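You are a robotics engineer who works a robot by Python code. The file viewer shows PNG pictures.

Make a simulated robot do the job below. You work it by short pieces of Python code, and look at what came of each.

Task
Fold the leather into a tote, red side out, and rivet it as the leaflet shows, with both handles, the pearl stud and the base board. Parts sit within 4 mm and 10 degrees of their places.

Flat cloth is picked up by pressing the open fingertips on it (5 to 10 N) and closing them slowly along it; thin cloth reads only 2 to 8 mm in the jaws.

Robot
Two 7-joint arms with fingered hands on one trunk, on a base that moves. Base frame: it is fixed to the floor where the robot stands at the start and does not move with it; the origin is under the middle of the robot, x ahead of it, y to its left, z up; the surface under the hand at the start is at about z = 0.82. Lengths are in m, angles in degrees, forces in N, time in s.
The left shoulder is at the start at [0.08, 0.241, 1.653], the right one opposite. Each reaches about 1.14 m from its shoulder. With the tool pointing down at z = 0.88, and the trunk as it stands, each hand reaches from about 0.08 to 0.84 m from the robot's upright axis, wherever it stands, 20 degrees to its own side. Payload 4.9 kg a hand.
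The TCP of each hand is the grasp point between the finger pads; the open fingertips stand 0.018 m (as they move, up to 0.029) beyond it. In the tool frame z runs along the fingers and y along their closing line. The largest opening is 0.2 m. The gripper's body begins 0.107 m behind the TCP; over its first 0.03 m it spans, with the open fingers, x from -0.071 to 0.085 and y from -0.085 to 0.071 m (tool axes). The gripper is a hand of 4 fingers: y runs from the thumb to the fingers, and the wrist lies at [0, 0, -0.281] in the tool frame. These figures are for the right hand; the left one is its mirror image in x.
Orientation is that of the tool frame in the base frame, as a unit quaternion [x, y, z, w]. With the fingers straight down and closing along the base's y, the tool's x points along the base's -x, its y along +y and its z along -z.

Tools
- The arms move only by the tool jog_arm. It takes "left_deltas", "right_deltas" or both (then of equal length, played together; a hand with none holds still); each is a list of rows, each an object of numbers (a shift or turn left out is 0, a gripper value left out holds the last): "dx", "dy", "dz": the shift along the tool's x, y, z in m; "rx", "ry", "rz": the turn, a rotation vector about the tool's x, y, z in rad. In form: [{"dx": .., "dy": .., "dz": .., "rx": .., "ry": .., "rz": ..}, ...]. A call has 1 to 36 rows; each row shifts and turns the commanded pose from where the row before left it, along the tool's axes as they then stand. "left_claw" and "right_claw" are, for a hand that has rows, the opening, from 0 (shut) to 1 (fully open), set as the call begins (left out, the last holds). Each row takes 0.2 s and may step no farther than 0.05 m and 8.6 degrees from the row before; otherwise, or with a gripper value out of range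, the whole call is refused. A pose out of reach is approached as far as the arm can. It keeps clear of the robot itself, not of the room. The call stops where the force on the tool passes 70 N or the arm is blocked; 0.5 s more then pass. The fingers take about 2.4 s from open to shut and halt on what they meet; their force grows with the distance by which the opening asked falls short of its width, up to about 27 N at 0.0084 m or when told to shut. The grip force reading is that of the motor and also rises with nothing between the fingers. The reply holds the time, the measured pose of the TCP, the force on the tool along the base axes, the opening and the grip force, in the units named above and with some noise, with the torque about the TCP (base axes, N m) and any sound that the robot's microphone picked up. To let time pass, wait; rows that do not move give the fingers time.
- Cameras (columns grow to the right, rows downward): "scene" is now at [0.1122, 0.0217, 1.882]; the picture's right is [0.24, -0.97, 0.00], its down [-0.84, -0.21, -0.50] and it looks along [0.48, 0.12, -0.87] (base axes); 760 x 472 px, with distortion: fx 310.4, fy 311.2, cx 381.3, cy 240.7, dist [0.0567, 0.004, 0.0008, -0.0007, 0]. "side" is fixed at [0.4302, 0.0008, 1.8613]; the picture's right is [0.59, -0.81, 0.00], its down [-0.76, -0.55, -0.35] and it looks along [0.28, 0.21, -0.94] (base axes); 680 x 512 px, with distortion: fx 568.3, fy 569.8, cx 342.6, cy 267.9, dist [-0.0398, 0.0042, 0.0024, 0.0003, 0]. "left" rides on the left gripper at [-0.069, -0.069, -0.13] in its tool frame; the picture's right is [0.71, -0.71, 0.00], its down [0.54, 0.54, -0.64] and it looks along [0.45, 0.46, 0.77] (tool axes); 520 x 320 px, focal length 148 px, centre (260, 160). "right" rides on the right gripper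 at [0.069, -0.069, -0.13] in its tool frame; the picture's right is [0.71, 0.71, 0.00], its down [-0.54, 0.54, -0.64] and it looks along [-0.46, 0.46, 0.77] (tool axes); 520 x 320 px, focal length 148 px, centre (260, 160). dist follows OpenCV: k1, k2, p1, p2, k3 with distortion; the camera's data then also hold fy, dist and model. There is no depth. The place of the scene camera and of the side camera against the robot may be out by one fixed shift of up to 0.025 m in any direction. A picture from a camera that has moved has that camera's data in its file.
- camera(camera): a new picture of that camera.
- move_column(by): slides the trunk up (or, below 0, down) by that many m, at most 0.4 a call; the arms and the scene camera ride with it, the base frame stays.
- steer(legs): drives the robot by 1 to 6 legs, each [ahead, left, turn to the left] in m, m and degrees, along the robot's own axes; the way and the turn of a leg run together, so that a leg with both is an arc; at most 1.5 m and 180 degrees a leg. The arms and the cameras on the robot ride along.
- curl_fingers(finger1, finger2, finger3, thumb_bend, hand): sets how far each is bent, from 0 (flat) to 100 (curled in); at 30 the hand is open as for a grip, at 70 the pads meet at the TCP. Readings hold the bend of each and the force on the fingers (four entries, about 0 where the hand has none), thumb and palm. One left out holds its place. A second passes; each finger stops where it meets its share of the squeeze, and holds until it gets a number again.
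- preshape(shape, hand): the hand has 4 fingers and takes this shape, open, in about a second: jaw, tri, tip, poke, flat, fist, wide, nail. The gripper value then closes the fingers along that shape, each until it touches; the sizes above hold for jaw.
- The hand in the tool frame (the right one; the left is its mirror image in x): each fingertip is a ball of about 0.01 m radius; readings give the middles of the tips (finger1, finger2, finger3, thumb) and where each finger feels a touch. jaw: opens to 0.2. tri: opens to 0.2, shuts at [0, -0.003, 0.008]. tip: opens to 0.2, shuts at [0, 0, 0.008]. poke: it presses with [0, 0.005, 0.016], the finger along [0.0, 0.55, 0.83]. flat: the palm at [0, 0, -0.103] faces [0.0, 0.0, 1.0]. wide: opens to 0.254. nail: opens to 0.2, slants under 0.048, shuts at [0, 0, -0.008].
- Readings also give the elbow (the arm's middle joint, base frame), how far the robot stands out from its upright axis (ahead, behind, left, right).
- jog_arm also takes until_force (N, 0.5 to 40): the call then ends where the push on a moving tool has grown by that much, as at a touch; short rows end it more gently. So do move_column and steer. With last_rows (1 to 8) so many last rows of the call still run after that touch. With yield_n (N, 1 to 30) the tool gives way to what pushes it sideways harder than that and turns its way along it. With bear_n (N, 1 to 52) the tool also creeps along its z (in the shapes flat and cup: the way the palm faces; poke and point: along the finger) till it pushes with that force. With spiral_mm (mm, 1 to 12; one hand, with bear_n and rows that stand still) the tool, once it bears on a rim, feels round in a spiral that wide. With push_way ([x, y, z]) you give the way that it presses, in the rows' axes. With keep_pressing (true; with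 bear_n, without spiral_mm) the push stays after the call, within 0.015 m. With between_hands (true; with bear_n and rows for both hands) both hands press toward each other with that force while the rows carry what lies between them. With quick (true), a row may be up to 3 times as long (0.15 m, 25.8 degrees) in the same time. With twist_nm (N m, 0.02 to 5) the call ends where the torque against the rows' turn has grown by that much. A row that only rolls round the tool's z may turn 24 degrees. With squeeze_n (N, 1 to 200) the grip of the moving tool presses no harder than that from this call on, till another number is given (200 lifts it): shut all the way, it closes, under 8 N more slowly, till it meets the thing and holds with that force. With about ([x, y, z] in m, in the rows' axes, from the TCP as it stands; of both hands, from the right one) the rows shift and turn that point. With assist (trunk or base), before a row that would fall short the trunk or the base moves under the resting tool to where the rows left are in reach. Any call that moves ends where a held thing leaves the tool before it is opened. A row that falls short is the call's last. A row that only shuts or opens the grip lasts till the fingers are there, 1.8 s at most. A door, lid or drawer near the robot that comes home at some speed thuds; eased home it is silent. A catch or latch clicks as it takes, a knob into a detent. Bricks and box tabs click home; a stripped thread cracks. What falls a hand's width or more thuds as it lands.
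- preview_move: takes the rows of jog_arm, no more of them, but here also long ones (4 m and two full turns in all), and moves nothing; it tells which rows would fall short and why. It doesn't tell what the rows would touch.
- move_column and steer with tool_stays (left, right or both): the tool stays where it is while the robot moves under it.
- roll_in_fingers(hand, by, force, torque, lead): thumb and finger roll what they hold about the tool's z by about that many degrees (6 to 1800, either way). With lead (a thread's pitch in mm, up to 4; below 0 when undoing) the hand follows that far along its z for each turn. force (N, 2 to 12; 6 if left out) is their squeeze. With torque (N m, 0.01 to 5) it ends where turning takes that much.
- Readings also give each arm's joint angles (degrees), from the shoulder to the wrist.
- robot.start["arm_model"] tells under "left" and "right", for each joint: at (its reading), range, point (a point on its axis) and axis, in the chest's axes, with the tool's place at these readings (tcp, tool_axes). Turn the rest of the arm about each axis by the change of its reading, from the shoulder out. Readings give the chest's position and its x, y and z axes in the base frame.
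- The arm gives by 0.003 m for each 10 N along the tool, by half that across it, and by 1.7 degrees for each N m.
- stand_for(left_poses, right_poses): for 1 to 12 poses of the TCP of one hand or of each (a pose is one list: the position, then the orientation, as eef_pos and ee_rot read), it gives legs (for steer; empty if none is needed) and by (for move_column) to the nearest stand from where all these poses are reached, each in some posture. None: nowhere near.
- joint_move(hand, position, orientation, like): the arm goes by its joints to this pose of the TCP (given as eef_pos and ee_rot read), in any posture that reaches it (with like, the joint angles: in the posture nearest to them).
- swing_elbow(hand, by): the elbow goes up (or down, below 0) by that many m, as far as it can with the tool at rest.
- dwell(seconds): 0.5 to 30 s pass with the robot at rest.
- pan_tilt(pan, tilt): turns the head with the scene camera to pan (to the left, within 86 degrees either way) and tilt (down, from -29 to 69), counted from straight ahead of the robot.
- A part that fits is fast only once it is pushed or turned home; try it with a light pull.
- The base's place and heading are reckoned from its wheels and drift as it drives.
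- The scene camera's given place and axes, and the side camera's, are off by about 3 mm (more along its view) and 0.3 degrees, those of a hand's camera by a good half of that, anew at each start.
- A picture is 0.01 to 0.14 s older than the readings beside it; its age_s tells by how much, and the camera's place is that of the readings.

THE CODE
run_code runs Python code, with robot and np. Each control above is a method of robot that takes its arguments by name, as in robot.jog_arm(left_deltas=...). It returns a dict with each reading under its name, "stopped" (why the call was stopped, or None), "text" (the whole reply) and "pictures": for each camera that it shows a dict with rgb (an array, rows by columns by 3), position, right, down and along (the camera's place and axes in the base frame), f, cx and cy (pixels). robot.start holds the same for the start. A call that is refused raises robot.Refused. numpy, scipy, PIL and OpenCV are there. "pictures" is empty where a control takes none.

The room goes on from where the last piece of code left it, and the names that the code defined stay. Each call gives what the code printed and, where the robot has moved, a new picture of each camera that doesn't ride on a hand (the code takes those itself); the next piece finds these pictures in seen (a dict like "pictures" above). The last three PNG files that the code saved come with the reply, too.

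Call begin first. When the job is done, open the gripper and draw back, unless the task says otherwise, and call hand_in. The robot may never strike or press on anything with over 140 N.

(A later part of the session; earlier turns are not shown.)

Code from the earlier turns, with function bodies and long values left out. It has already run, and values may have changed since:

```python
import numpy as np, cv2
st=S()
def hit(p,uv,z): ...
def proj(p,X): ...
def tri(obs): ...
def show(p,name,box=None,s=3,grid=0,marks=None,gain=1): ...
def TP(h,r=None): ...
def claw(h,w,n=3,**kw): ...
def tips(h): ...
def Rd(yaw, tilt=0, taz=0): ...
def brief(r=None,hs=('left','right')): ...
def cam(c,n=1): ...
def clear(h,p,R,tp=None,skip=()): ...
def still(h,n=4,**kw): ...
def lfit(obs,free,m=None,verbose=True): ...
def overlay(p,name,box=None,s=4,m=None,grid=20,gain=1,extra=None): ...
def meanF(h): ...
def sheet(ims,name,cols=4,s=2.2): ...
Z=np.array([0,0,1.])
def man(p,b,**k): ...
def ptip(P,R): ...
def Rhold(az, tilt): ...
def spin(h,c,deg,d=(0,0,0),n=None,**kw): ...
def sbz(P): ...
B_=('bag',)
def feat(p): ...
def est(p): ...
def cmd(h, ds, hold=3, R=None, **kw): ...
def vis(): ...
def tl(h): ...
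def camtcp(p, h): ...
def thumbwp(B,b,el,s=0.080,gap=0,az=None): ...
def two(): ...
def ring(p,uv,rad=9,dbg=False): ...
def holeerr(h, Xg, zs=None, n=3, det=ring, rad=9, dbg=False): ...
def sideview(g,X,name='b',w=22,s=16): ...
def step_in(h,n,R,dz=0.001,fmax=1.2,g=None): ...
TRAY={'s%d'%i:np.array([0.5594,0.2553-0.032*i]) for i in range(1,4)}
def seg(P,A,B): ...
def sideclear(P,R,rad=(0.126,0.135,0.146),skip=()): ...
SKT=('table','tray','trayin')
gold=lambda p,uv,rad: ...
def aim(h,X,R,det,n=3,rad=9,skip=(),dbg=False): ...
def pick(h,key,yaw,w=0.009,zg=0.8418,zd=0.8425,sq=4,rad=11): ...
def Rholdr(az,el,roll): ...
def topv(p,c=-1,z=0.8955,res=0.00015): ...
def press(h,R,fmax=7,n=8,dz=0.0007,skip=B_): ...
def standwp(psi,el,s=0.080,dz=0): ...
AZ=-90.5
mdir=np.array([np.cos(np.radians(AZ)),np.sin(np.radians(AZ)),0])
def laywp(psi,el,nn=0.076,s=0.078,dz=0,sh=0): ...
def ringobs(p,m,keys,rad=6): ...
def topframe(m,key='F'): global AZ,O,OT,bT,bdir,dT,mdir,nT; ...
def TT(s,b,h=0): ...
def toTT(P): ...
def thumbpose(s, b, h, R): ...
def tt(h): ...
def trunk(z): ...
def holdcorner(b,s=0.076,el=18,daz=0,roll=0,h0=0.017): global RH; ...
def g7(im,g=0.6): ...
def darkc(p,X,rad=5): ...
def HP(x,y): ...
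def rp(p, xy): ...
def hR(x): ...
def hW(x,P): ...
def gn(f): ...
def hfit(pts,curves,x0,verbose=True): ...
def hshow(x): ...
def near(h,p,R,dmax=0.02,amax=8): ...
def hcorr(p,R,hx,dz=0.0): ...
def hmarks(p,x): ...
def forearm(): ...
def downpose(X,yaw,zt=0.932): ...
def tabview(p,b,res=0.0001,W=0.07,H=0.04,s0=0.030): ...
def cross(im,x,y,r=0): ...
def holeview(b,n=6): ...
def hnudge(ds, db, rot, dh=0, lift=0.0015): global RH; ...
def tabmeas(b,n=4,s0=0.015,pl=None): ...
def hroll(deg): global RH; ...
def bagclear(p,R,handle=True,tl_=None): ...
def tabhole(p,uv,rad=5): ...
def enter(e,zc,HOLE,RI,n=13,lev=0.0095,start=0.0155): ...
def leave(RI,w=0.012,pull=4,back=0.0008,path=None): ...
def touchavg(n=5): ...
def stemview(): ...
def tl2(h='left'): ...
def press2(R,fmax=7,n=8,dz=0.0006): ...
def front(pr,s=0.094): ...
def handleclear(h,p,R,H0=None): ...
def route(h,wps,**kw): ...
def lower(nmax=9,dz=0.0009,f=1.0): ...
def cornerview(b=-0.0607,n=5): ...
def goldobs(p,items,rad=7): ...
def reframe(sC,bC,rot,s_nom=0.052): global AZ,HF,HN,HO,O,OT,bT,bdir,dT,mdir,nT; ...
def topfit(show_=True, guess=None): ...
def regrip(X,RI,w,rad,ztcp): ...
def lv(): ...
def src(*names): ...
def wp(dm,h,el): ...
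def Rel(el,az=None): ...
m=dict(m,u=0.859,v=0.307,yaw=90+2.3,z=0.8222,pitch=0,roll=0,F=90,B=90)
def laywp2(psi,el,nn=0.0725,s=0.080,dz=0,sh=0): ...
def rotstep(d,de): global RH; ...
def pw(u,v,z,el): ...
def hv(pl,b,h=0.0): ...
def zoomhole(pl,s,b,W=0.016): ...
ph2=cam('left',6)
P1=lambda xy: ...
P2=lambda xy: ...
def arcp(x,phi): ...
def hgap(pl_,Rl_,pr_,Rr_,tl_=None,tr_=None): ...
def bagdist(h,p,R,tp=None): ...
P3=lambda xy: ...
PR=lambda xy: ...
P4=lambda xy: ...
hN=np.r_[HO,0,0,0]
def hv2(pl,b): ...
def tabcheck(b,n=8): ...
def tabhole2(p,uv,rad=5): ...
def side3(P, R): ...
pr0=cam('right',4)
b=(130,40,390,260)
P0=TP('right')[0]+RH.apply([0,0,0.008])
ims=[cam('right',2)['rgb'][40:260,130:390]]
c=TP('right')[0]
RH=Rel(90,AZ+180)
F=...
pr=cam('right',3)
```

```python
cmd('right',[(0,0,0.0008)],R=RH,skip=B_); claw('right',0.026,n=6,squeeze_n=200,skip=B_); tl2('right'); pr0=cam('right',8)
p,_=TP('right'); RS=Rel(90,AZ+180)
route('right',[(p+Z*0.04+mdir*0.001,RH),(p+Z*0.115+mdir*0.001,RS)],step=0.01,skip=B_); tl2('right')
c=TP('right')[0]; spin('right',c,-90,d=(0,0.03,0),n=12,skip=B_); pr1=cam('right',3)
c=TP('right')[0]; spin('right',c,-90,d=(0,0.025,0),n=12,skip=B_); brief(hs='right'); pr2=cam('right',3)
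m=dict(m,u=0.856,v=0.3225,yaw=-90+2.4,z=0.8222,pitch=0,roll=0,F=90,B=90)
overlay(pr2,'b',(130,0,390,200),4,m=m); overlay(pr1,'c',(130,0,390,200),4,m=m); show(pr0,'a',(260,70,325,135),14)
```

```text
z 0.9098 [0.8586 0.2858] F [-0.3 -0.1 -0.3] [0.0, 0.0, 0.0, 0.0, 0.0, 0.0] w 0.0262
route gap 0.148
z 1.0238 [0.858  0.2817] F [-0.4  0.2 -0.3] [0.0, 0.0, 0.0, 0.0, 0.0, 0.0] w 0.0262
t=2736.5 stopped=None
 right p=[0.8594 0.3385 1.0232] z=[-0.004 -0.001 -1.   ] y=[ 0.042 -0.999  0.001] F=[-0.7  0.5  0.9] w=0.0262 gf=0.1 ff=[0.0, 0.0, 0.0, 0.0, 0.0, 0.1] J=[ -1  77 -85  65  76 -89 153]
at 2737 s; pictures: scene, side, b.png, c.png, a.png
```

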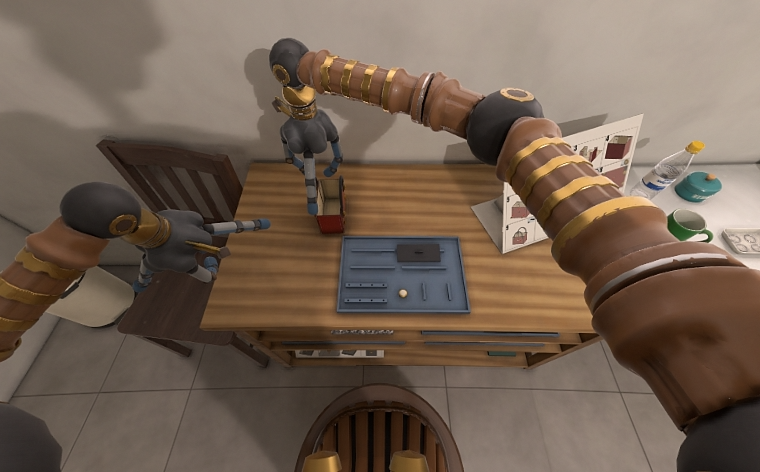

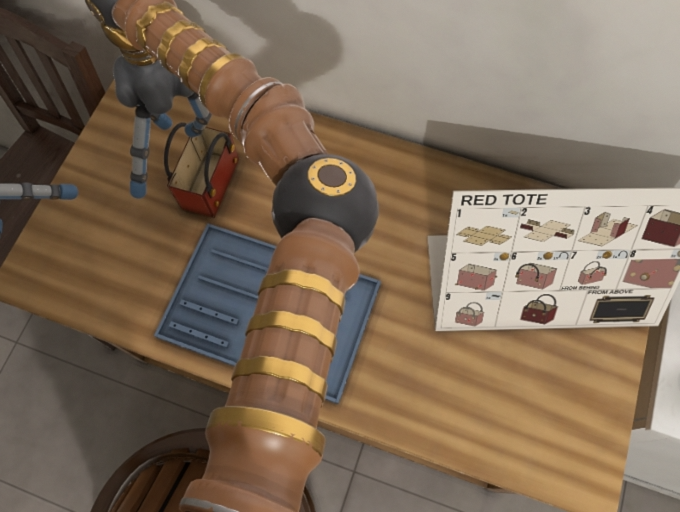

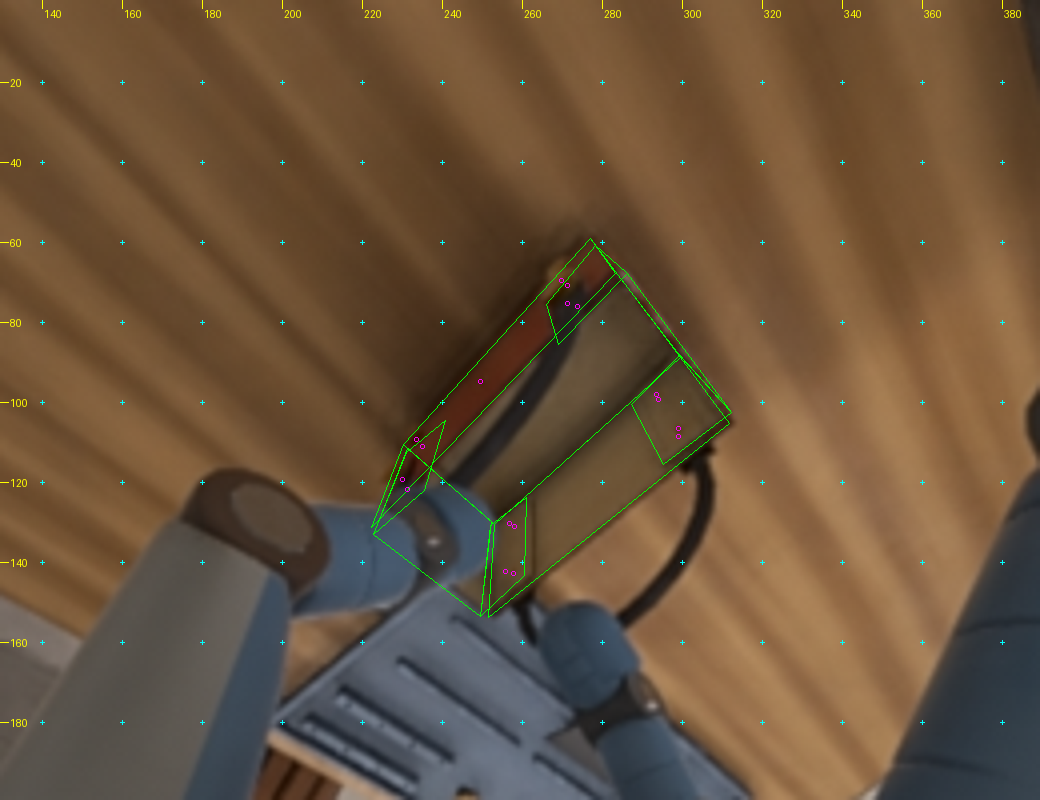

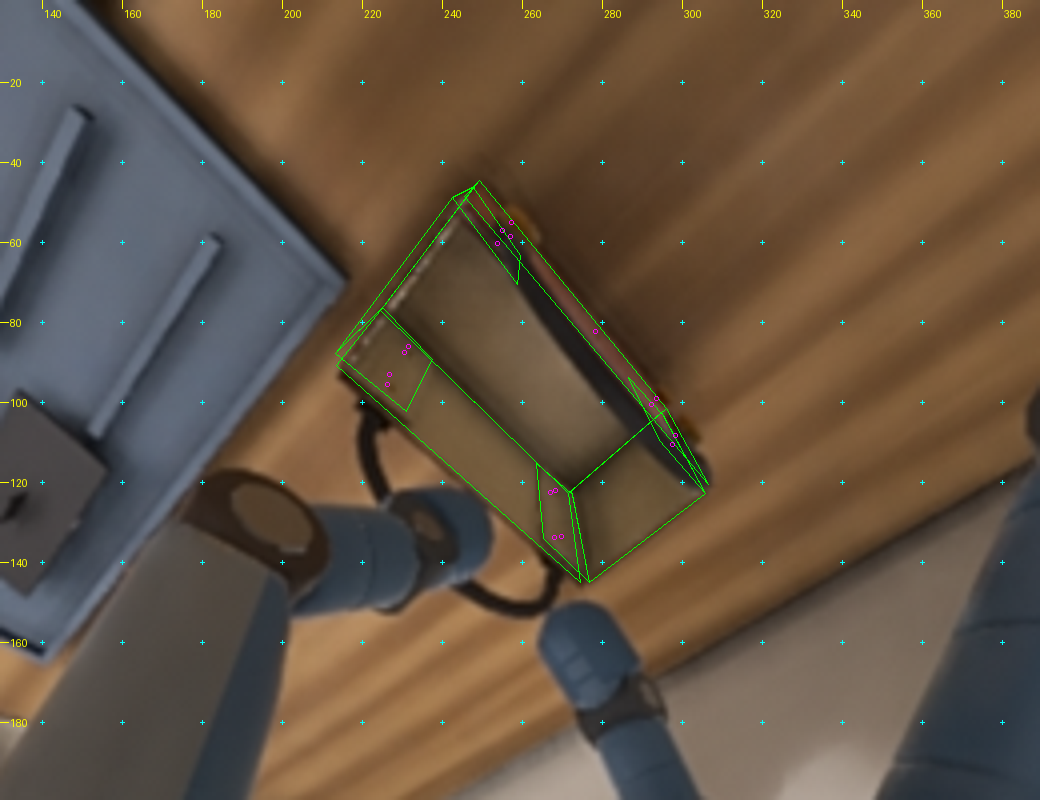

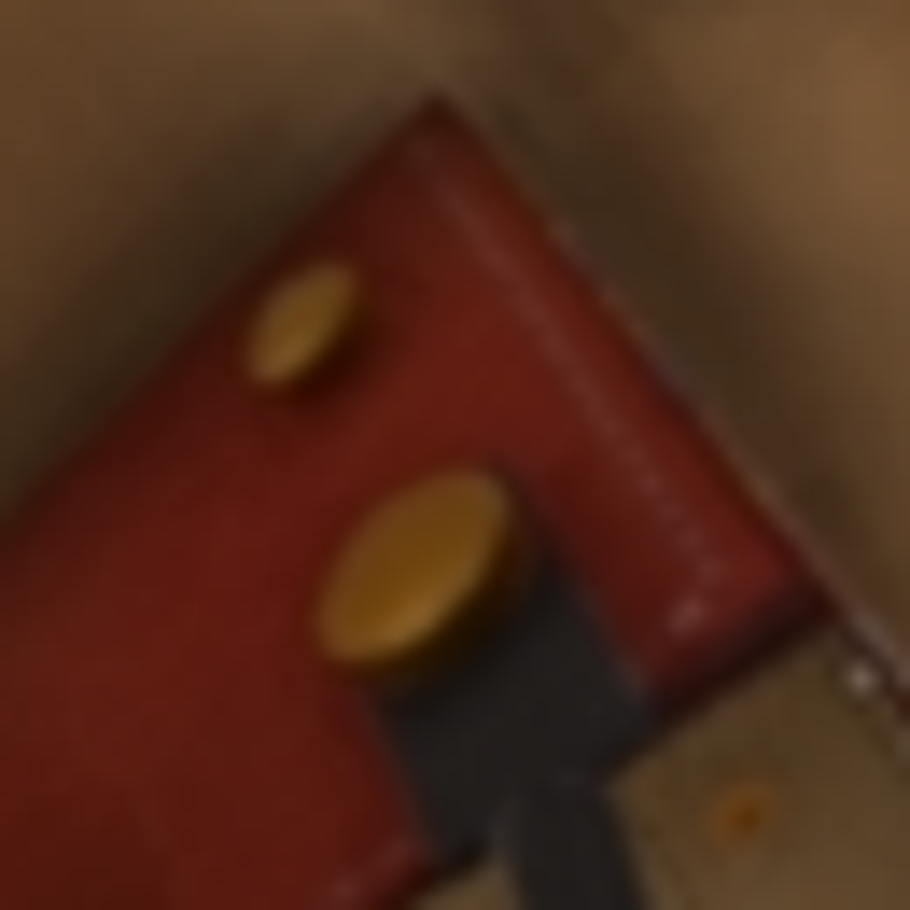

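```python
m.update(u=0.858,v=0.322); O=np.array([0.8595,0.286,0.8222])
claw('right',0.03,n=4,squeeze_n=200,skip=B_)
route('right',[laywp2(90,101,s=0.185,nn=0.074)],step=0.01,skip=B_); brief(hs='right'); pr0=cam('right',3)
route('right',[laywp2(90,101,s=0.14,nn=0.074),laywp2(90,102,s=0.079)],step=0.008,skip=B_); tl2('right'); print(np.round(tips('right'),4))
pr=cam('right',3); overlay(pr0,'a',(130,20,390,220),4,m=m); overlay(pr,'b',(130,20,390,260),4,m=m)
```

```text
route gap 0.071
t=2738.8 stopped=None
 right p=[0.8547 0.3597 1.0161] z=[ 0.01  -0.19  -0.982] y=[ 0.039 -0.981  0.19 ] F=[ 0.5 -0.1 -0.1] w=0.0309 gf=0.1 ff=[0.0, 0.0, 0.0, 0.0, 0.0, 0.0] J=[-11  79 -88  53  75 -95 152]
route gap 0.070
z 0.9089 [0.8569 0.3595] F [ 0.2 -0.2 -0.4] [0.0, 0.0, 0.0, 0.0, 0.0, 0.0] w 0.0309
[[1.0027 0.3685 0.9221]
 [0.8575 0.3328 0.9065]
 [0.7107 0.3568 0.9212]
 [0.8561 0.3828 0.8949]]
at 2742 s; pictures: scene, side, a.png, b.png
```

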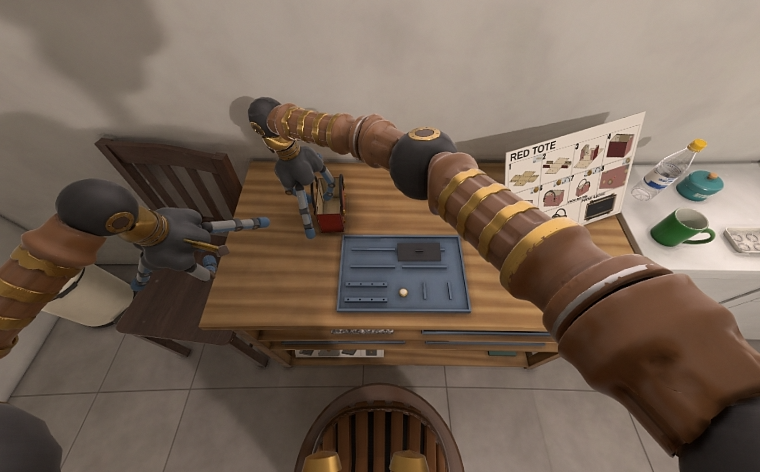

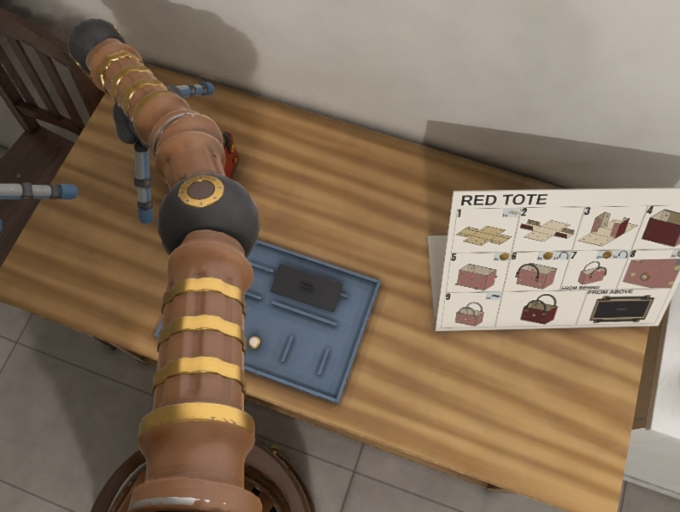

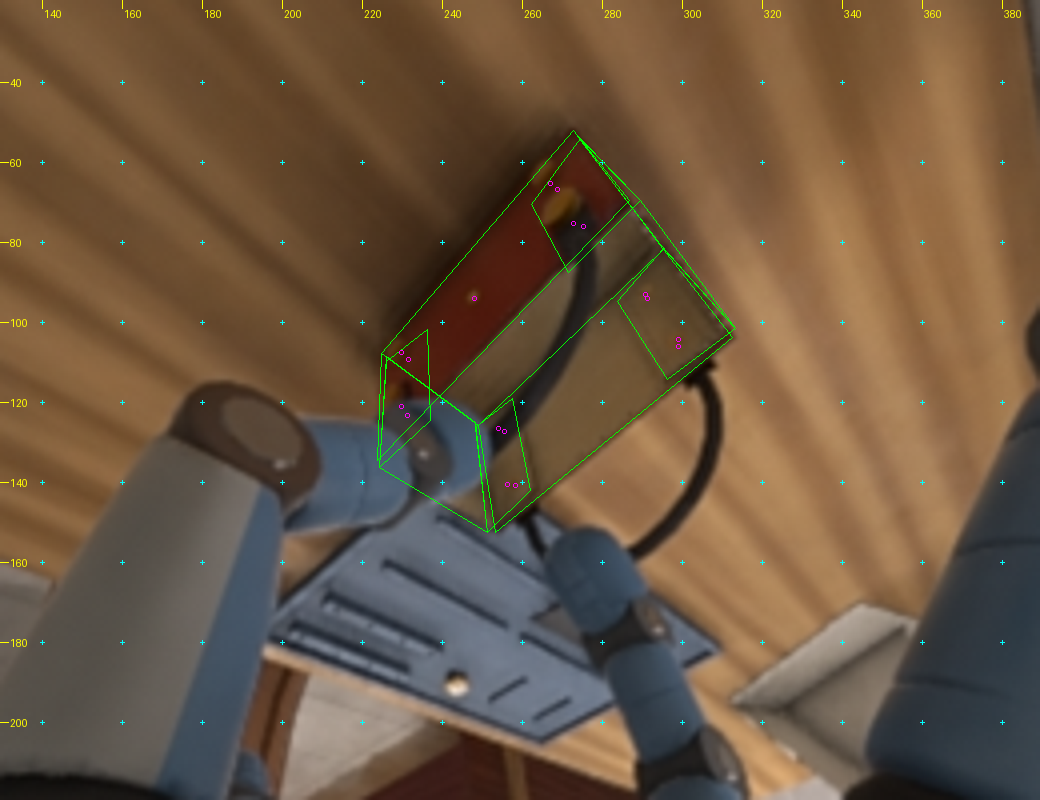

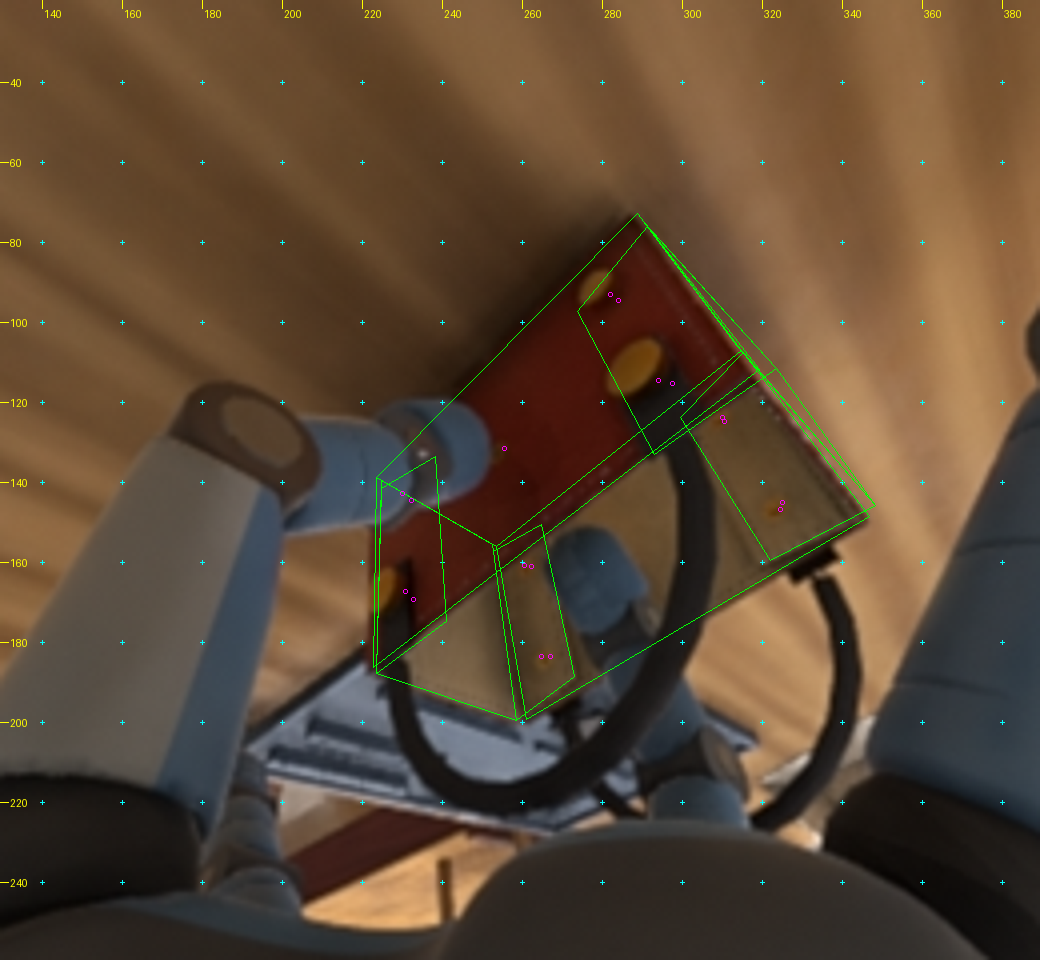

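```python
cmd('right',[(-0.001,0.0005,0.0005)],skip=B_); RH=Rel(102)
claw('right',0,n=10,squeeze_n=6,skip=B_); tl('right')
ang=np.radians(42); rad=0.1075; F=0
for i in range(25):
    da=np.radians(3.0); a2=ang-da; rr=(0.001 if F>1.8 else 0.0004 if F>0.9 else -0.0006 if F<-0.8 else 0)
    d=mdir*(rad*np.sin(ang)-(rad+rr)*np.sin(a2))+Z*((rad+rr)*np.cos(a2)-rad*np.cos(ang)); ang=a2; rad+=rr
    rotstep(d,-2.75); F=meanF('right')[2]; print(round(np.degrees(ang),1),round(rad,4),TP('right')[0].round(4),meanF('right').round(1))
    if F>4: break
pr=cam('right',3); show(pr,'a',b,4); print(forearm())
```

```text
z 0.9097 [0.8562 0.362 ] F [0.1 0.2 0.2] ff 6.3 6.5 w 0.0 touch [0.0002, 0.0033, 0.0072] [0.0004, -0.0002, 0.0094]
39.0 0.1075 [0.8547 0.3563 0.9126] [-0.5  0.3 -0.4]
36.0 0.1075 [0.855  0.3525 0.9156] [ 0.  -0.  -0.8]
33.0 0.1075 [0.8564 0.3464 0.9195] [ 0.4  0.4 -0.4]
30.0 0.1075 [0.8561 0.3409 0.923 ] [-0.6  0.6 -0.4]
27.0 0.1075 [0.8571 0.3351 0.9256] [-0.1  0.6 -0.4]
24.0 0.1075 [0.8558 0.3309 0.9271] [0.2 1.  0.6]
21.0 0.1075 [0.8563 0.3252 0.9301] [-0.2  0.5 -0.2]
18.0 0.1075 [0.8562 0.3193 0.9309] [ 0.4  0.1 -0.4]
15.0 0.1075 [0.8569 0.3122 0.9325] [0.6 0.3 0.1]
12.0 0.1075 [0.8561 0.3079 0.935 ] [ 0.5 -0.  -0.1]
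9.0 0.1075 [0.8584 0.3024 0.9354] [ 0.3  0.2 -0. ]
6.0 0.1075 [0.8579 0.2965 0.9358] [ 0.4  0.2 -0.4]
3.0 0.1075 [0.8579 0.2909 0.9349] [0.3 0.1 0.3]
0.0 0.1075 [0.859  0.2842 0.9373] [ 0.3 -0.  -0.9]
-3.0 0.1069 [0.8575 0.2797 0.9352] [1.3 0.2 1.1]
-6.0 0.1073 [0.8567 0.2728 0.9352] [1.  0.2 0.6]
-9.0 0.1073 [0.8594 0.2657 0.9345] [ 0.6 -0.   0.2]
-12.0 0.1073 [0.8587 0.2613 0.9337] [ 1.1 -0.1  1. ]
-15.0 0.1077 [0.8607 0.2549 0.9315] [ 0.9 -0.1  2.2]
-18.0 0.1087 [0.8585 0.2495 0.9316] [ 0.3 -0.2  0.8]
-21.0 0.1087 [0.8595 0.2434 0.9283] [-0.2 -1.   1.6]
-24.0 0.1091 [0.8612 0.2365 0.9268] [-1.3 -0.9  1.2]
-27.0 0.1095 [0.8613 0.2307 0.9247] [-0.9 -0.5  0.5]
-30.0 0.1095 [0.86   0.2248 0.9223] [-0.3 -1.   1.8]
-33.0 0.1099 [0.8626 0.2213 0.9189] [-0.2 -1.8  3. ]
(array([ 0.501, -0.219,  1.113]), array([ 0.871, -0.013,  1.074]), 0.114)
at 2776 s; pictures: scene, side, a.png
```

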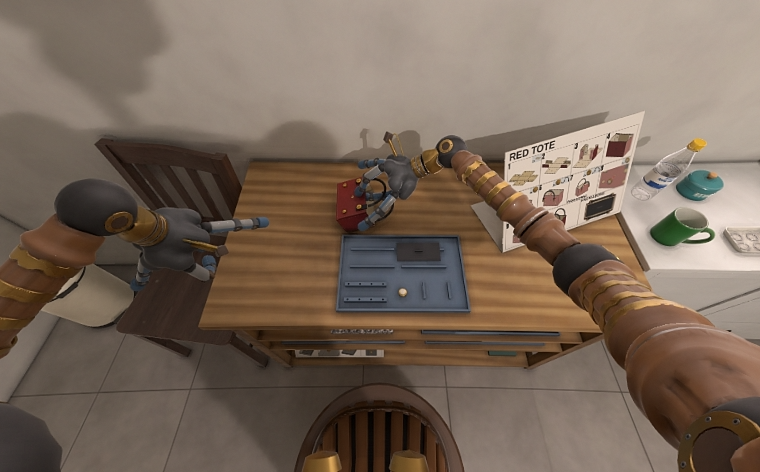

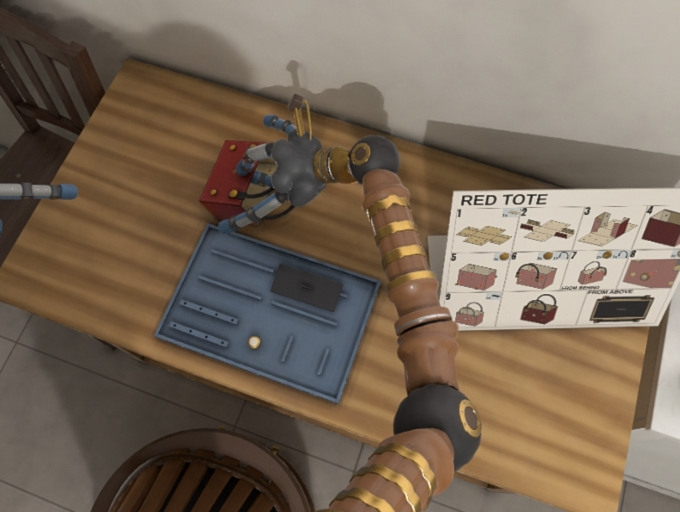

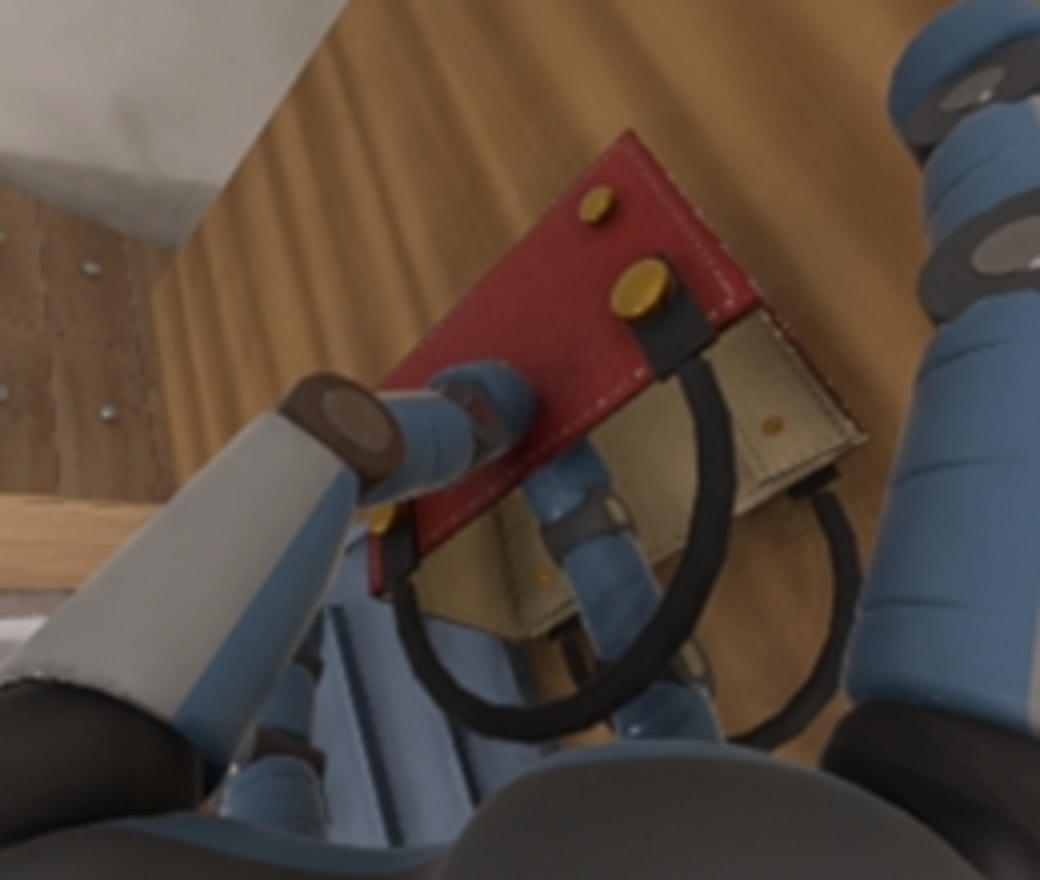

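```python
for i in range(12):
    rotstep(mdir*0.0026-Z*(0.0 if F>1.5 else 0.001 if F>0.3 else 0.002),-0.5); F=meanF('right')[2]; pz=(TP('right')[0]+RH.apply([0,0,0.008])); print(pz.round(4),meanF('right').round(1))
    if pz[2]<0.9042: break
claw('right',0.03,n=6,squeeze_n=200,skip=B_); tl2('right'); print(forearm())
pr=cam('right',4); show(pr,'a',b,4); print(np.round(tips('right'),4))
```

```text
[0.8611 0.2241 0.9149] [ 0.1 -0.9  0.6]
[0.8608 0.2226 0.9132] [-0.1 -0.2  0.2]
[0.8609 0.2187 0.9116] [ 0.1 -0.2  0.6]
[0.8606 0.218  0.9107] [-0.1  0.2  0.2]
[0.8619 0.2146 0.9083] [ 0.4 -0.7  2.7]
[0.8617 0.212  0.9082] [-0.  -0.4  1.5]
[0.8609 0.2096 0.907 ] [-0.  -0.7  1.9]
[0.8607 0.2079 0.9049] [-0.1  0.1  0.4]
[0.8605 0.2052 0.9056] [0.2 0.2 0.1]
[0.8619 0.2016 0.9028] [-0.5 -0.2  0.3]
z 0.9065 [0.8625 0.1947] F [-0.2 -0.1 -0. ] [0.0, 0.0, 0.1, 0.0, 0.0, 0.1] w 0.0297
(array([ 0.491, -0.219,  1.097]), array([ 0.872, -0.053,  1.039]), 0.084)
[[1.0092 0.1886 0.913 ]
 [0.8625 0.1901 0.8809]
 [0.7254 0.1842 0.9101]
 [0.8622 0.2132 0.926 ]]
at 2790 s; pictures: scene, side, a.png
```

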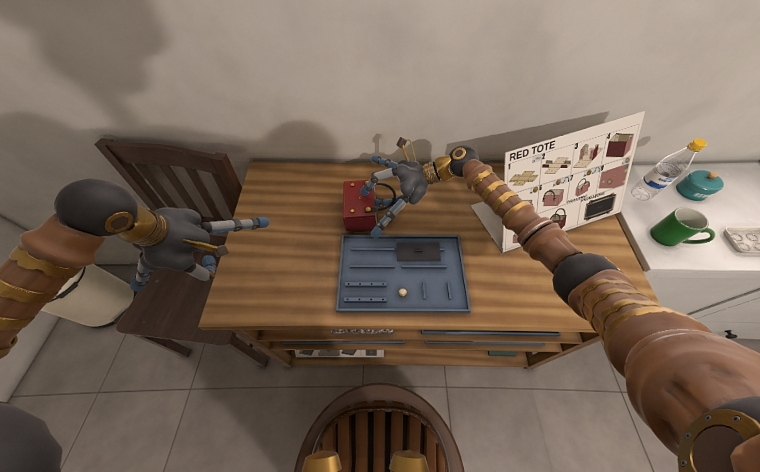

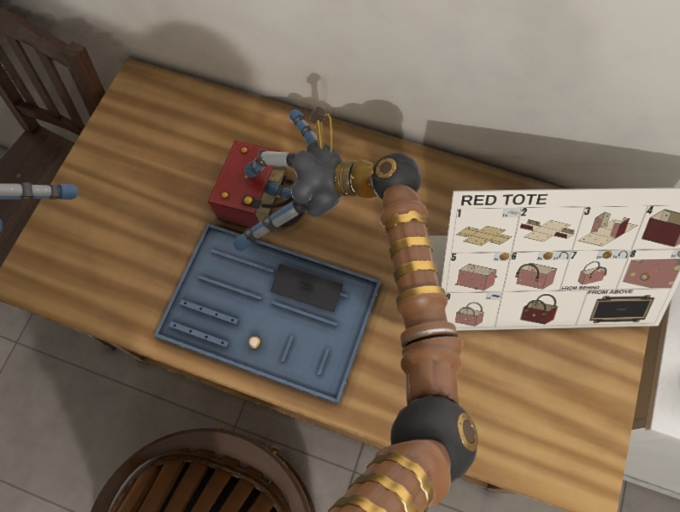

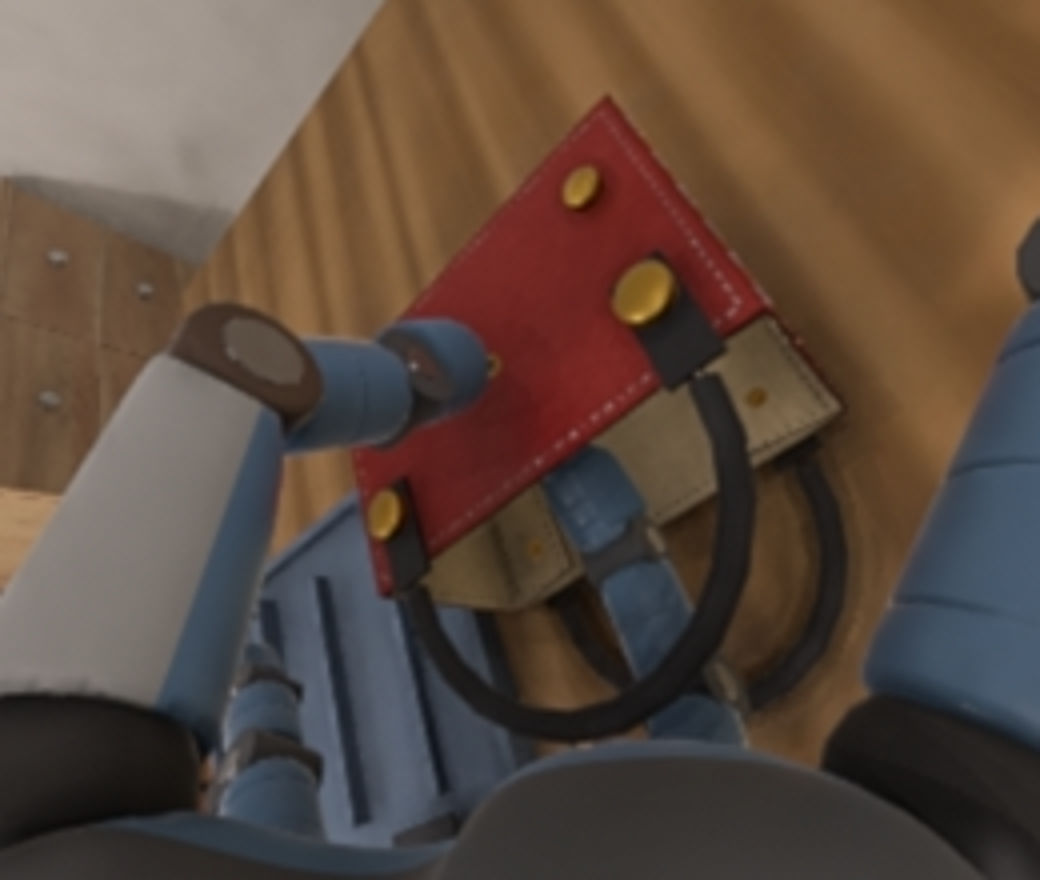

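```python
obs=man(pr,(b,4),F_C=(490,367),F_cL=(772,309),F_cR=(380,597),B_cL=(846,408),B_cR=(510,612),LB_U=(757,397))
m.update(pitch=87,z=0.865,v=0.278,u=0.858,yaw=-88,roll=0)
mm=lfit(obs,['u','v','z','yaw','pitch'],m); m.update(mm); topframe(m,'F'); reframe(0.052,0,0); print(dT,nT,toTT(TP('right')[0]+RH.apply([0,0,0.008])))
OUT=[(ptip(TT(s,0,h_),Rel(el)),Rel(el)) for s,h_,el in ((0.10,0,34),(0.12,0,41),(0.14,0,48),(0.16,0.002,55),(0.175,0.025,60))]
for P,R in OUT: print(P.round(3),handleclear('right',P,R),{k:round(v,3) for k,v in clear('right',P,R).items() if k in('table','tray','leaflet','wall')})
```

```text
{'u': 0.8582, 'v': 0.2759, 'z': 0.8634, 'yaw': -88.1, 'pitch': 87.9} err [0.3 0.5 0.8 0.3 2.5 1.5]
[0.8581 0.2772 0.9003] -88.13901906360732
[ 0.0325 -0.9988  0.0364] [-0.0012  0.0364  0.9993] [ 0.0756 -0.0016 -0.0004]
[0.862 0.171 0.908] (0.0145, 11, [0.0, 0.055, -0.029]) {'wall': 0.076, 'table': 0.044, 'tray': 0.066, 'leaflet': 0.04}
[0.862 0.151 0.91 ] (0.0103, 13, [0.0, 0.036, -0.001]) {'wall': 0.076, 'table': 0.05, 'tray': 0.068, 'leaflet': 0.04}
[0.863 0.132 0.911] (0.0052, 14, [0.0, 0.025, 0.008]) {'wall': 0.075, 'table': 0.057, 'tray': 0.07, 'leaflet': 0.051}
[0.863 0.113 0.915] (0.0097, 30, [0.0, -0.026, 0.007]) {'wall': 0.074, 'table': 0.063, 'tray': 0.073, 'leaflet': 0.069}
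[0.864 0.099 0.939] (0.0237, 30, [0.0, -0.026, 0.007]) {'wall': 0.074, 'table': 0.089, 'tray': 0.098, 'leaflet': 0.097}
at 2790 s; pictures: none, as the robot has not moved
```

```python
claw('right',0.038,n=4,skip=B_)
OUT=[(ptip(TT(s,0,h_),Rel(el)),Rel(el)) for s,h_,el in ((0.10,-0.001,34),(0.12,-0.002,41),(0.14,-0.004,48),(0.16,0.001,55),(0.175,0.025,60))]
print([handleclear('right',P,R)[0] for P,R in OUT])
route('right',OUT,step=0.008,ang=3,skip=B_); tl2('right'); print(forearm())
route('right',[((0.89,0.06,1.0),Rhold(AZ+8,70)),((0.90,0.02,1.09),Rholdr(AZ+10,80,-50))],step=0.025,skip=B_); brief(hs='right'); print(forearm(),{k:round(v,3) for k,v in clear('right',*TP('right')).items()})
```

```text
[0.0189, 0.0149, 0.0127, 0.0129, 0.0255]
route gap 0.275
z 0.9401 [0.8626 0.0989] F [-0.2 -0.   0.3] [0.0, 0.0, 0.1, 0.1, 0.1, 0.0] w 0.0372
(array([ 0.528, -0.287,  1.187]), array([ 0.867, -0.042,  1.183]), 0.13)
route gap 0.345
t=2797.9 stopped=None
 right p=[0.9007 0.022  1.0915] z=[-0.039  0.167 -0.985] y=[ 0.88  -0.461 -0.113] F=[-0.4 -0.4  0.7] w=0.0372 gf=0.0 ff=[0.0, 0.0, 0.0, 0.0, 0.0, 0.1] J=[ 36  78 -82  83  85 -91  74]
(array([ 0.591, -0.293,  1.336]), array([ 0.912, -0.025,  1.368]), 0.28) {'wall': 0.114, 'table': 0.25, 'tray': 0.248, 'chairback': 0.503, 'cabinet': 0.503, 'leaflet': 0.037, 'leafbase': 0.253, 'trayin': 0.247, 'bag': 0.194, 'other': 0.407}
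at 2798 s; pictures: scene, side
```

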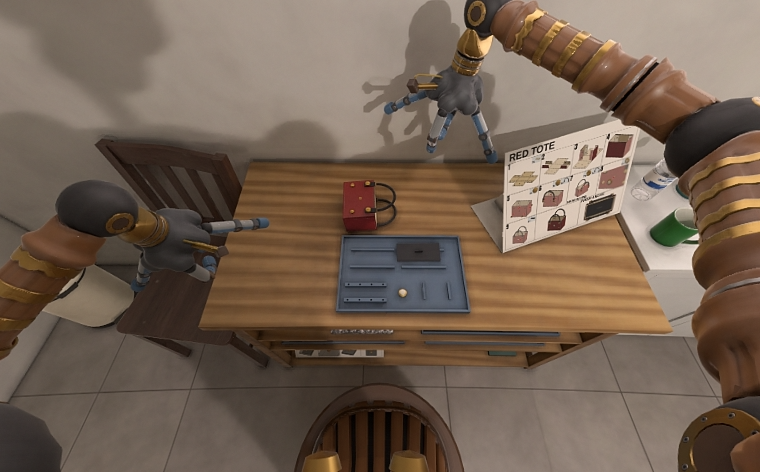

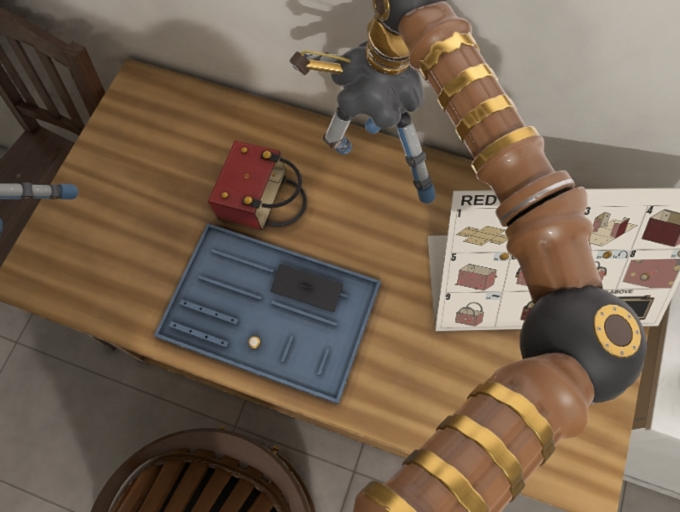

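```python
trunk(1.51); p,R=TP('right'); route('right',[(p+[0,0.01,0.06],R)],step=0.02)
TR0=dict(TRAY); TRAY.pop('pearl'); X=np.array([0.578,0.104,0.842])
print([(yaw,side3(X,Rd(yaw))) for yaw in range(-10,-171,-5) if side3(X,Rd(yaw))[0]>-0.001]); TRAY.update(TR0)
claw('left',0.028,n=4,squeeze_n=200)
route('left',[((0.60,0.42,0.96),Rd(-70,8,0)),((0.59,0.25,0.91),Rd(-85)),((0.58,0.135,0.872),Rd(-85))],step=0.03,skip=SKT); pa=cam('left',8)
route('left',[((0.60,0.12,0.872),Rd(-140))],step=0.03,skip=SKT); pb=cam('left',8); brief(hs='left')
ims=[]
for p_ in (pa,pb):
    uv=proj(p_,X)[0]; x,y=int(uv[0]),int(uv[1]); ims.append(p_['rgb'][y-22:y+23,x-22:x+23]); print(x-22,y-22,uv,p_['position'])
sheet(ims,'a',cols=2,s=14)
```

```text
route gap 0.407
[(-60, (np.float64(-0.0004), 'rim', 1)), (-125, (np.float64(0.0006), 'rails', 1)), (-145, (np.float64(0.0013), 'rails', 1)), (-150, (np.float64(0.007), 'rails', 1)), (-155, (np.float64(0.006), 'rails', 1)), (-160, (np.float64(0.0033), 'rails', 1)), (-165, (np.float64(0.0011), 'rails', 1)), (-170, (np.float64(-0.0002), 'rails', 1))]
route gap 0.221
route gap 0.199
t=2809.5 stopped=None
 left p=[0.5989 0.1221 0.8708] z=[-0.004 -0.003 -1.   ] y=[ 0.638 -0.77  -0.   ] F=[ 0.2 -0.6  0. ] w=0.0282 gf=0.0 ff=[0.0, 0.0, 0.0, 0.0, 0.0, 0.0] J=[  28   49 -107  104   46  -87   33]
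222 96 [244.8898 118.6329] [0.517  0.0575 1.0052]
221 101 [243.8071 123.3057] [0.5005 0.1299 1.0042]
at 2810 s; pictures: scene, side, a.png
```

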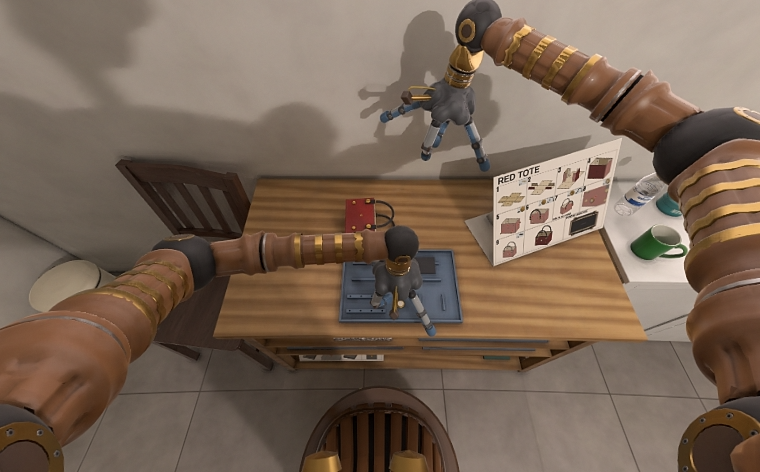

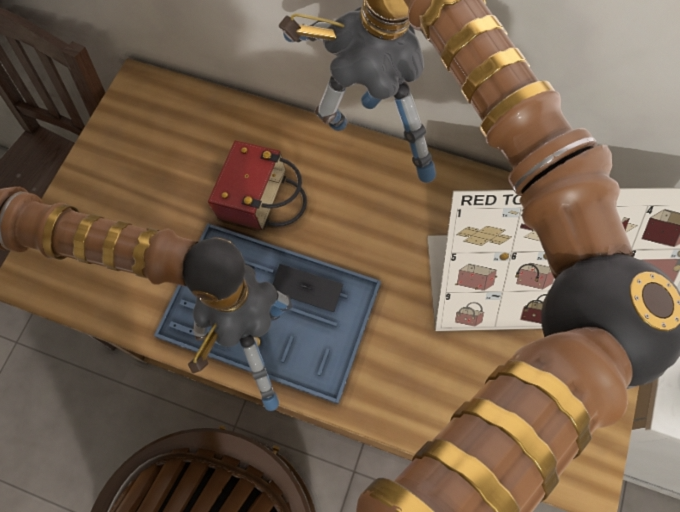

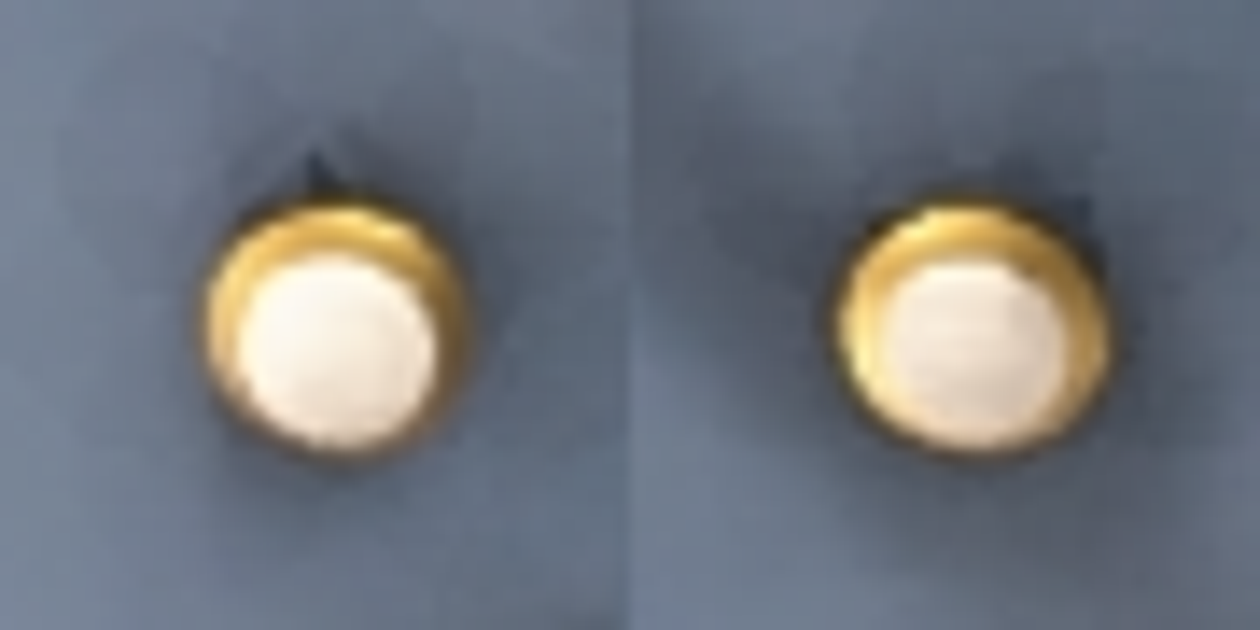

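```python
def goldrim(p,uv,rad=15):
    x0,y0=int(round(uv[0])),int(round(uv[1])); k=6
    I=p['rgb'][y0-rad:y0+rad+1,x0-rad:x0+rad+1].astype(np.float32); I=cv2.resize(I,None,fx=k,fy=k,interpolation=cv2.INTER_CUBIC)
    M=((I[...,0]-I[...,2])>8).astype(np.uint8); M=cv2.morphologyEx(M,cv2.MORPH_CLOSE,np.ones((7,7),np.uint8))
    cs,_=cv2.findContours(M,cv2.RETR_EXTERNAL,cv2.CHAIN_APPROX_NONE); c=cv2.convexHull(max(cs,key=cv2.contourArea)); mo=cv2.moments(c)
    goldrim.w=(np.ptp(c[:,0,0])/k,np.ptp(c[:,0,1])/k)
    return np.array([x0-rad,y0-rad])+(np.array([mo['m10'],mo['m01']])/mo['m00']+0.5)/k-0.5
ua=goldrim(pa,proj(pa,X)[0]); print(goldrim.w); ub=goldrim(pb,proj(pb,X)[0]); print(goldrim.w)
b2_=(140,0,400,220)
print(tri([(pa,ua),(pb,ub)])); 
ps_=cam('side',6); us=goldrim(ps_,proj(ps_,X)[0],9); print(hit(ps_,us,0.843),tri([(pa,ua),(pb,ub),(ph2,goldrim(ph2,proj(ph2,X)[0],11))]))
print(np.round(tt('left'),4)); print((X-pa['position'])@pa['along'],goldrim.w)
for p_,nm in ((ph2,'b'),):
    uv=proj(p_,X)[0]; show(p_,nm,(uv[0]-30,uv[1]-20,uv[0]+20,uv[1]+40),14)
```

```text
(np.float64(20.0), np.float64(19.333333333333332))
(np.float64(21.166666666666668), np.float64(19.333333333333332))
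(array([0.5784, 0.105 , 0.8414]), [0.6021873639983729, 0.60334180019128])
[[0.5827 0.0989 0.843 ]] (array([0.578 , 0.1049, 0.8421]), [0.5436690632373327, 0.7077791738642246, 0.11045333924179578])
[[-0.1464  0.0001 -0.0134]
 [ 0.0008  0.0245 -0.0074]
 [ 0.143   0.0004 -0.0102]
 [-0.     -0.0242 -0.0077]]
0.1730708150712091 (np.float64(14.5), np.float64(10.833333333333334))
at 2810 s; pictures: b.png
```

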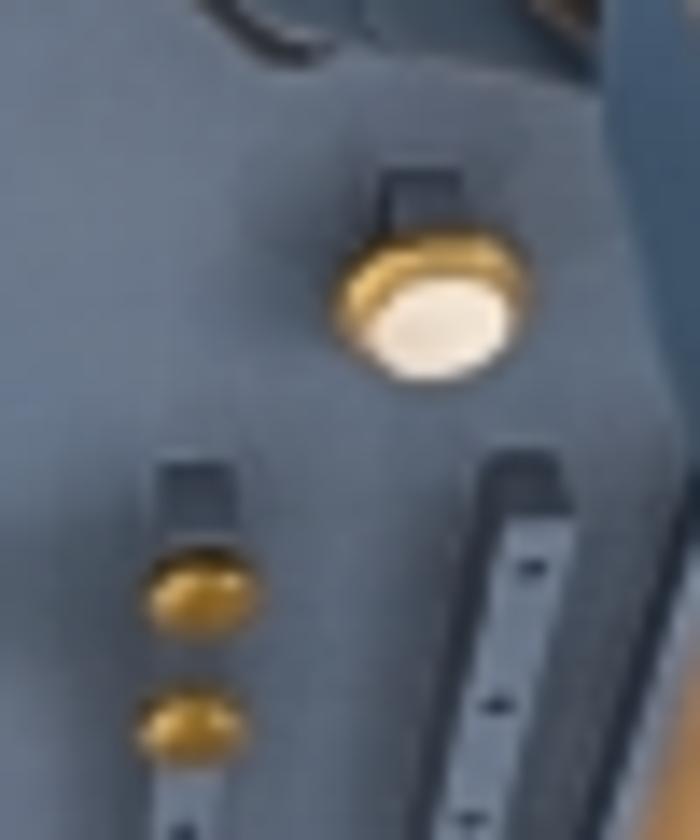

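```python
R=Rd(-150); X=np.array([0.578,0.1048,0.8422]); xo=R.apply([0.024,0,0]); h='left'
claw(h,0.023,n=4,squeeze_n=200,skip=SKT); route(h,[(X+xo+[0,0,0.018],R)],step=0.01,skip=SKT)
e,zc=aim(h,X,R,goldrim,rad=15,skip=SKT,dbg=True); print(e+xo[:2]); assert np.linalg.norm(e+xo[:2])<0.004
cmd(h,[np.r_[e/3,0]]*3+[(0,0,(0.845-zc)/3)]*3,R=R,skip=SKT); tl2()
for i in range(5):
    z=TP(h)[0][2]
    if z<0.8418 or meanF(h)[2]>1: break
    cmd(h,[(0,0,-0.0011)],R=R,hold=4,skip=SKT); tl2()
claw(h,0,n=8,squeeze_n=4,skip=SKT); tl(h); print(st.r['left_finger forces'],np.round(tt(h),4))
show(cam('left',4),'b',(215,100,305,190),9)
```

```text
route gap 0.201
aim [[-21.3, -10.7], [-20.4, -9.8], [-20.4, -10.1]] [0.5775 0.105  0.8422] 0.8608
[0.0001 0.0018]
z 0.8441 [0.5773 0.1067] F [ 0.  -0.4  0.3] [0.0, 0.0, 0.0, 0.0, 0.0, 0.1] w 0.0228
z 0.8437 [0.5782 0.1051] F [-0.2 -0.1 -0.2] [0.1, 0.0, 0.0, 0.0, 0.0, 0.0] w 0.0228
z 0.8436 [0.5774 0.106 ] F [-0.2  0.1  0. ] [0.0, 0.0, 0.1, 0.0, 0.0, 0.1] w 0.0228
z 0.8408 [0.5768 0.1055] F [-0.3  0.1 -0. ] [0.1, 0.1, 0.0, 0.1, 0.1, 0.0] w 0.0228
z 0.8411 [0.5768 0.1056] F [0.  0.2 0.9] ff 5.9 5.8 w 0.0128 touch [0.0002, 0.0111, 0.0018] [0.0021, -0.0106, 0.0025]
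[0.1, 5.9, 0.0, 0.1, 5.8, 0.1] [[-0.1255 -0.0002  0.0011]
 [-0.0003  0.0171 -0.0066]
 [ 0.126  -0.      0.0015]
 [-0.0005 -0.0178 -0.0068]]
at 2823 s; pictures: scene, side, a.png, b.png
```

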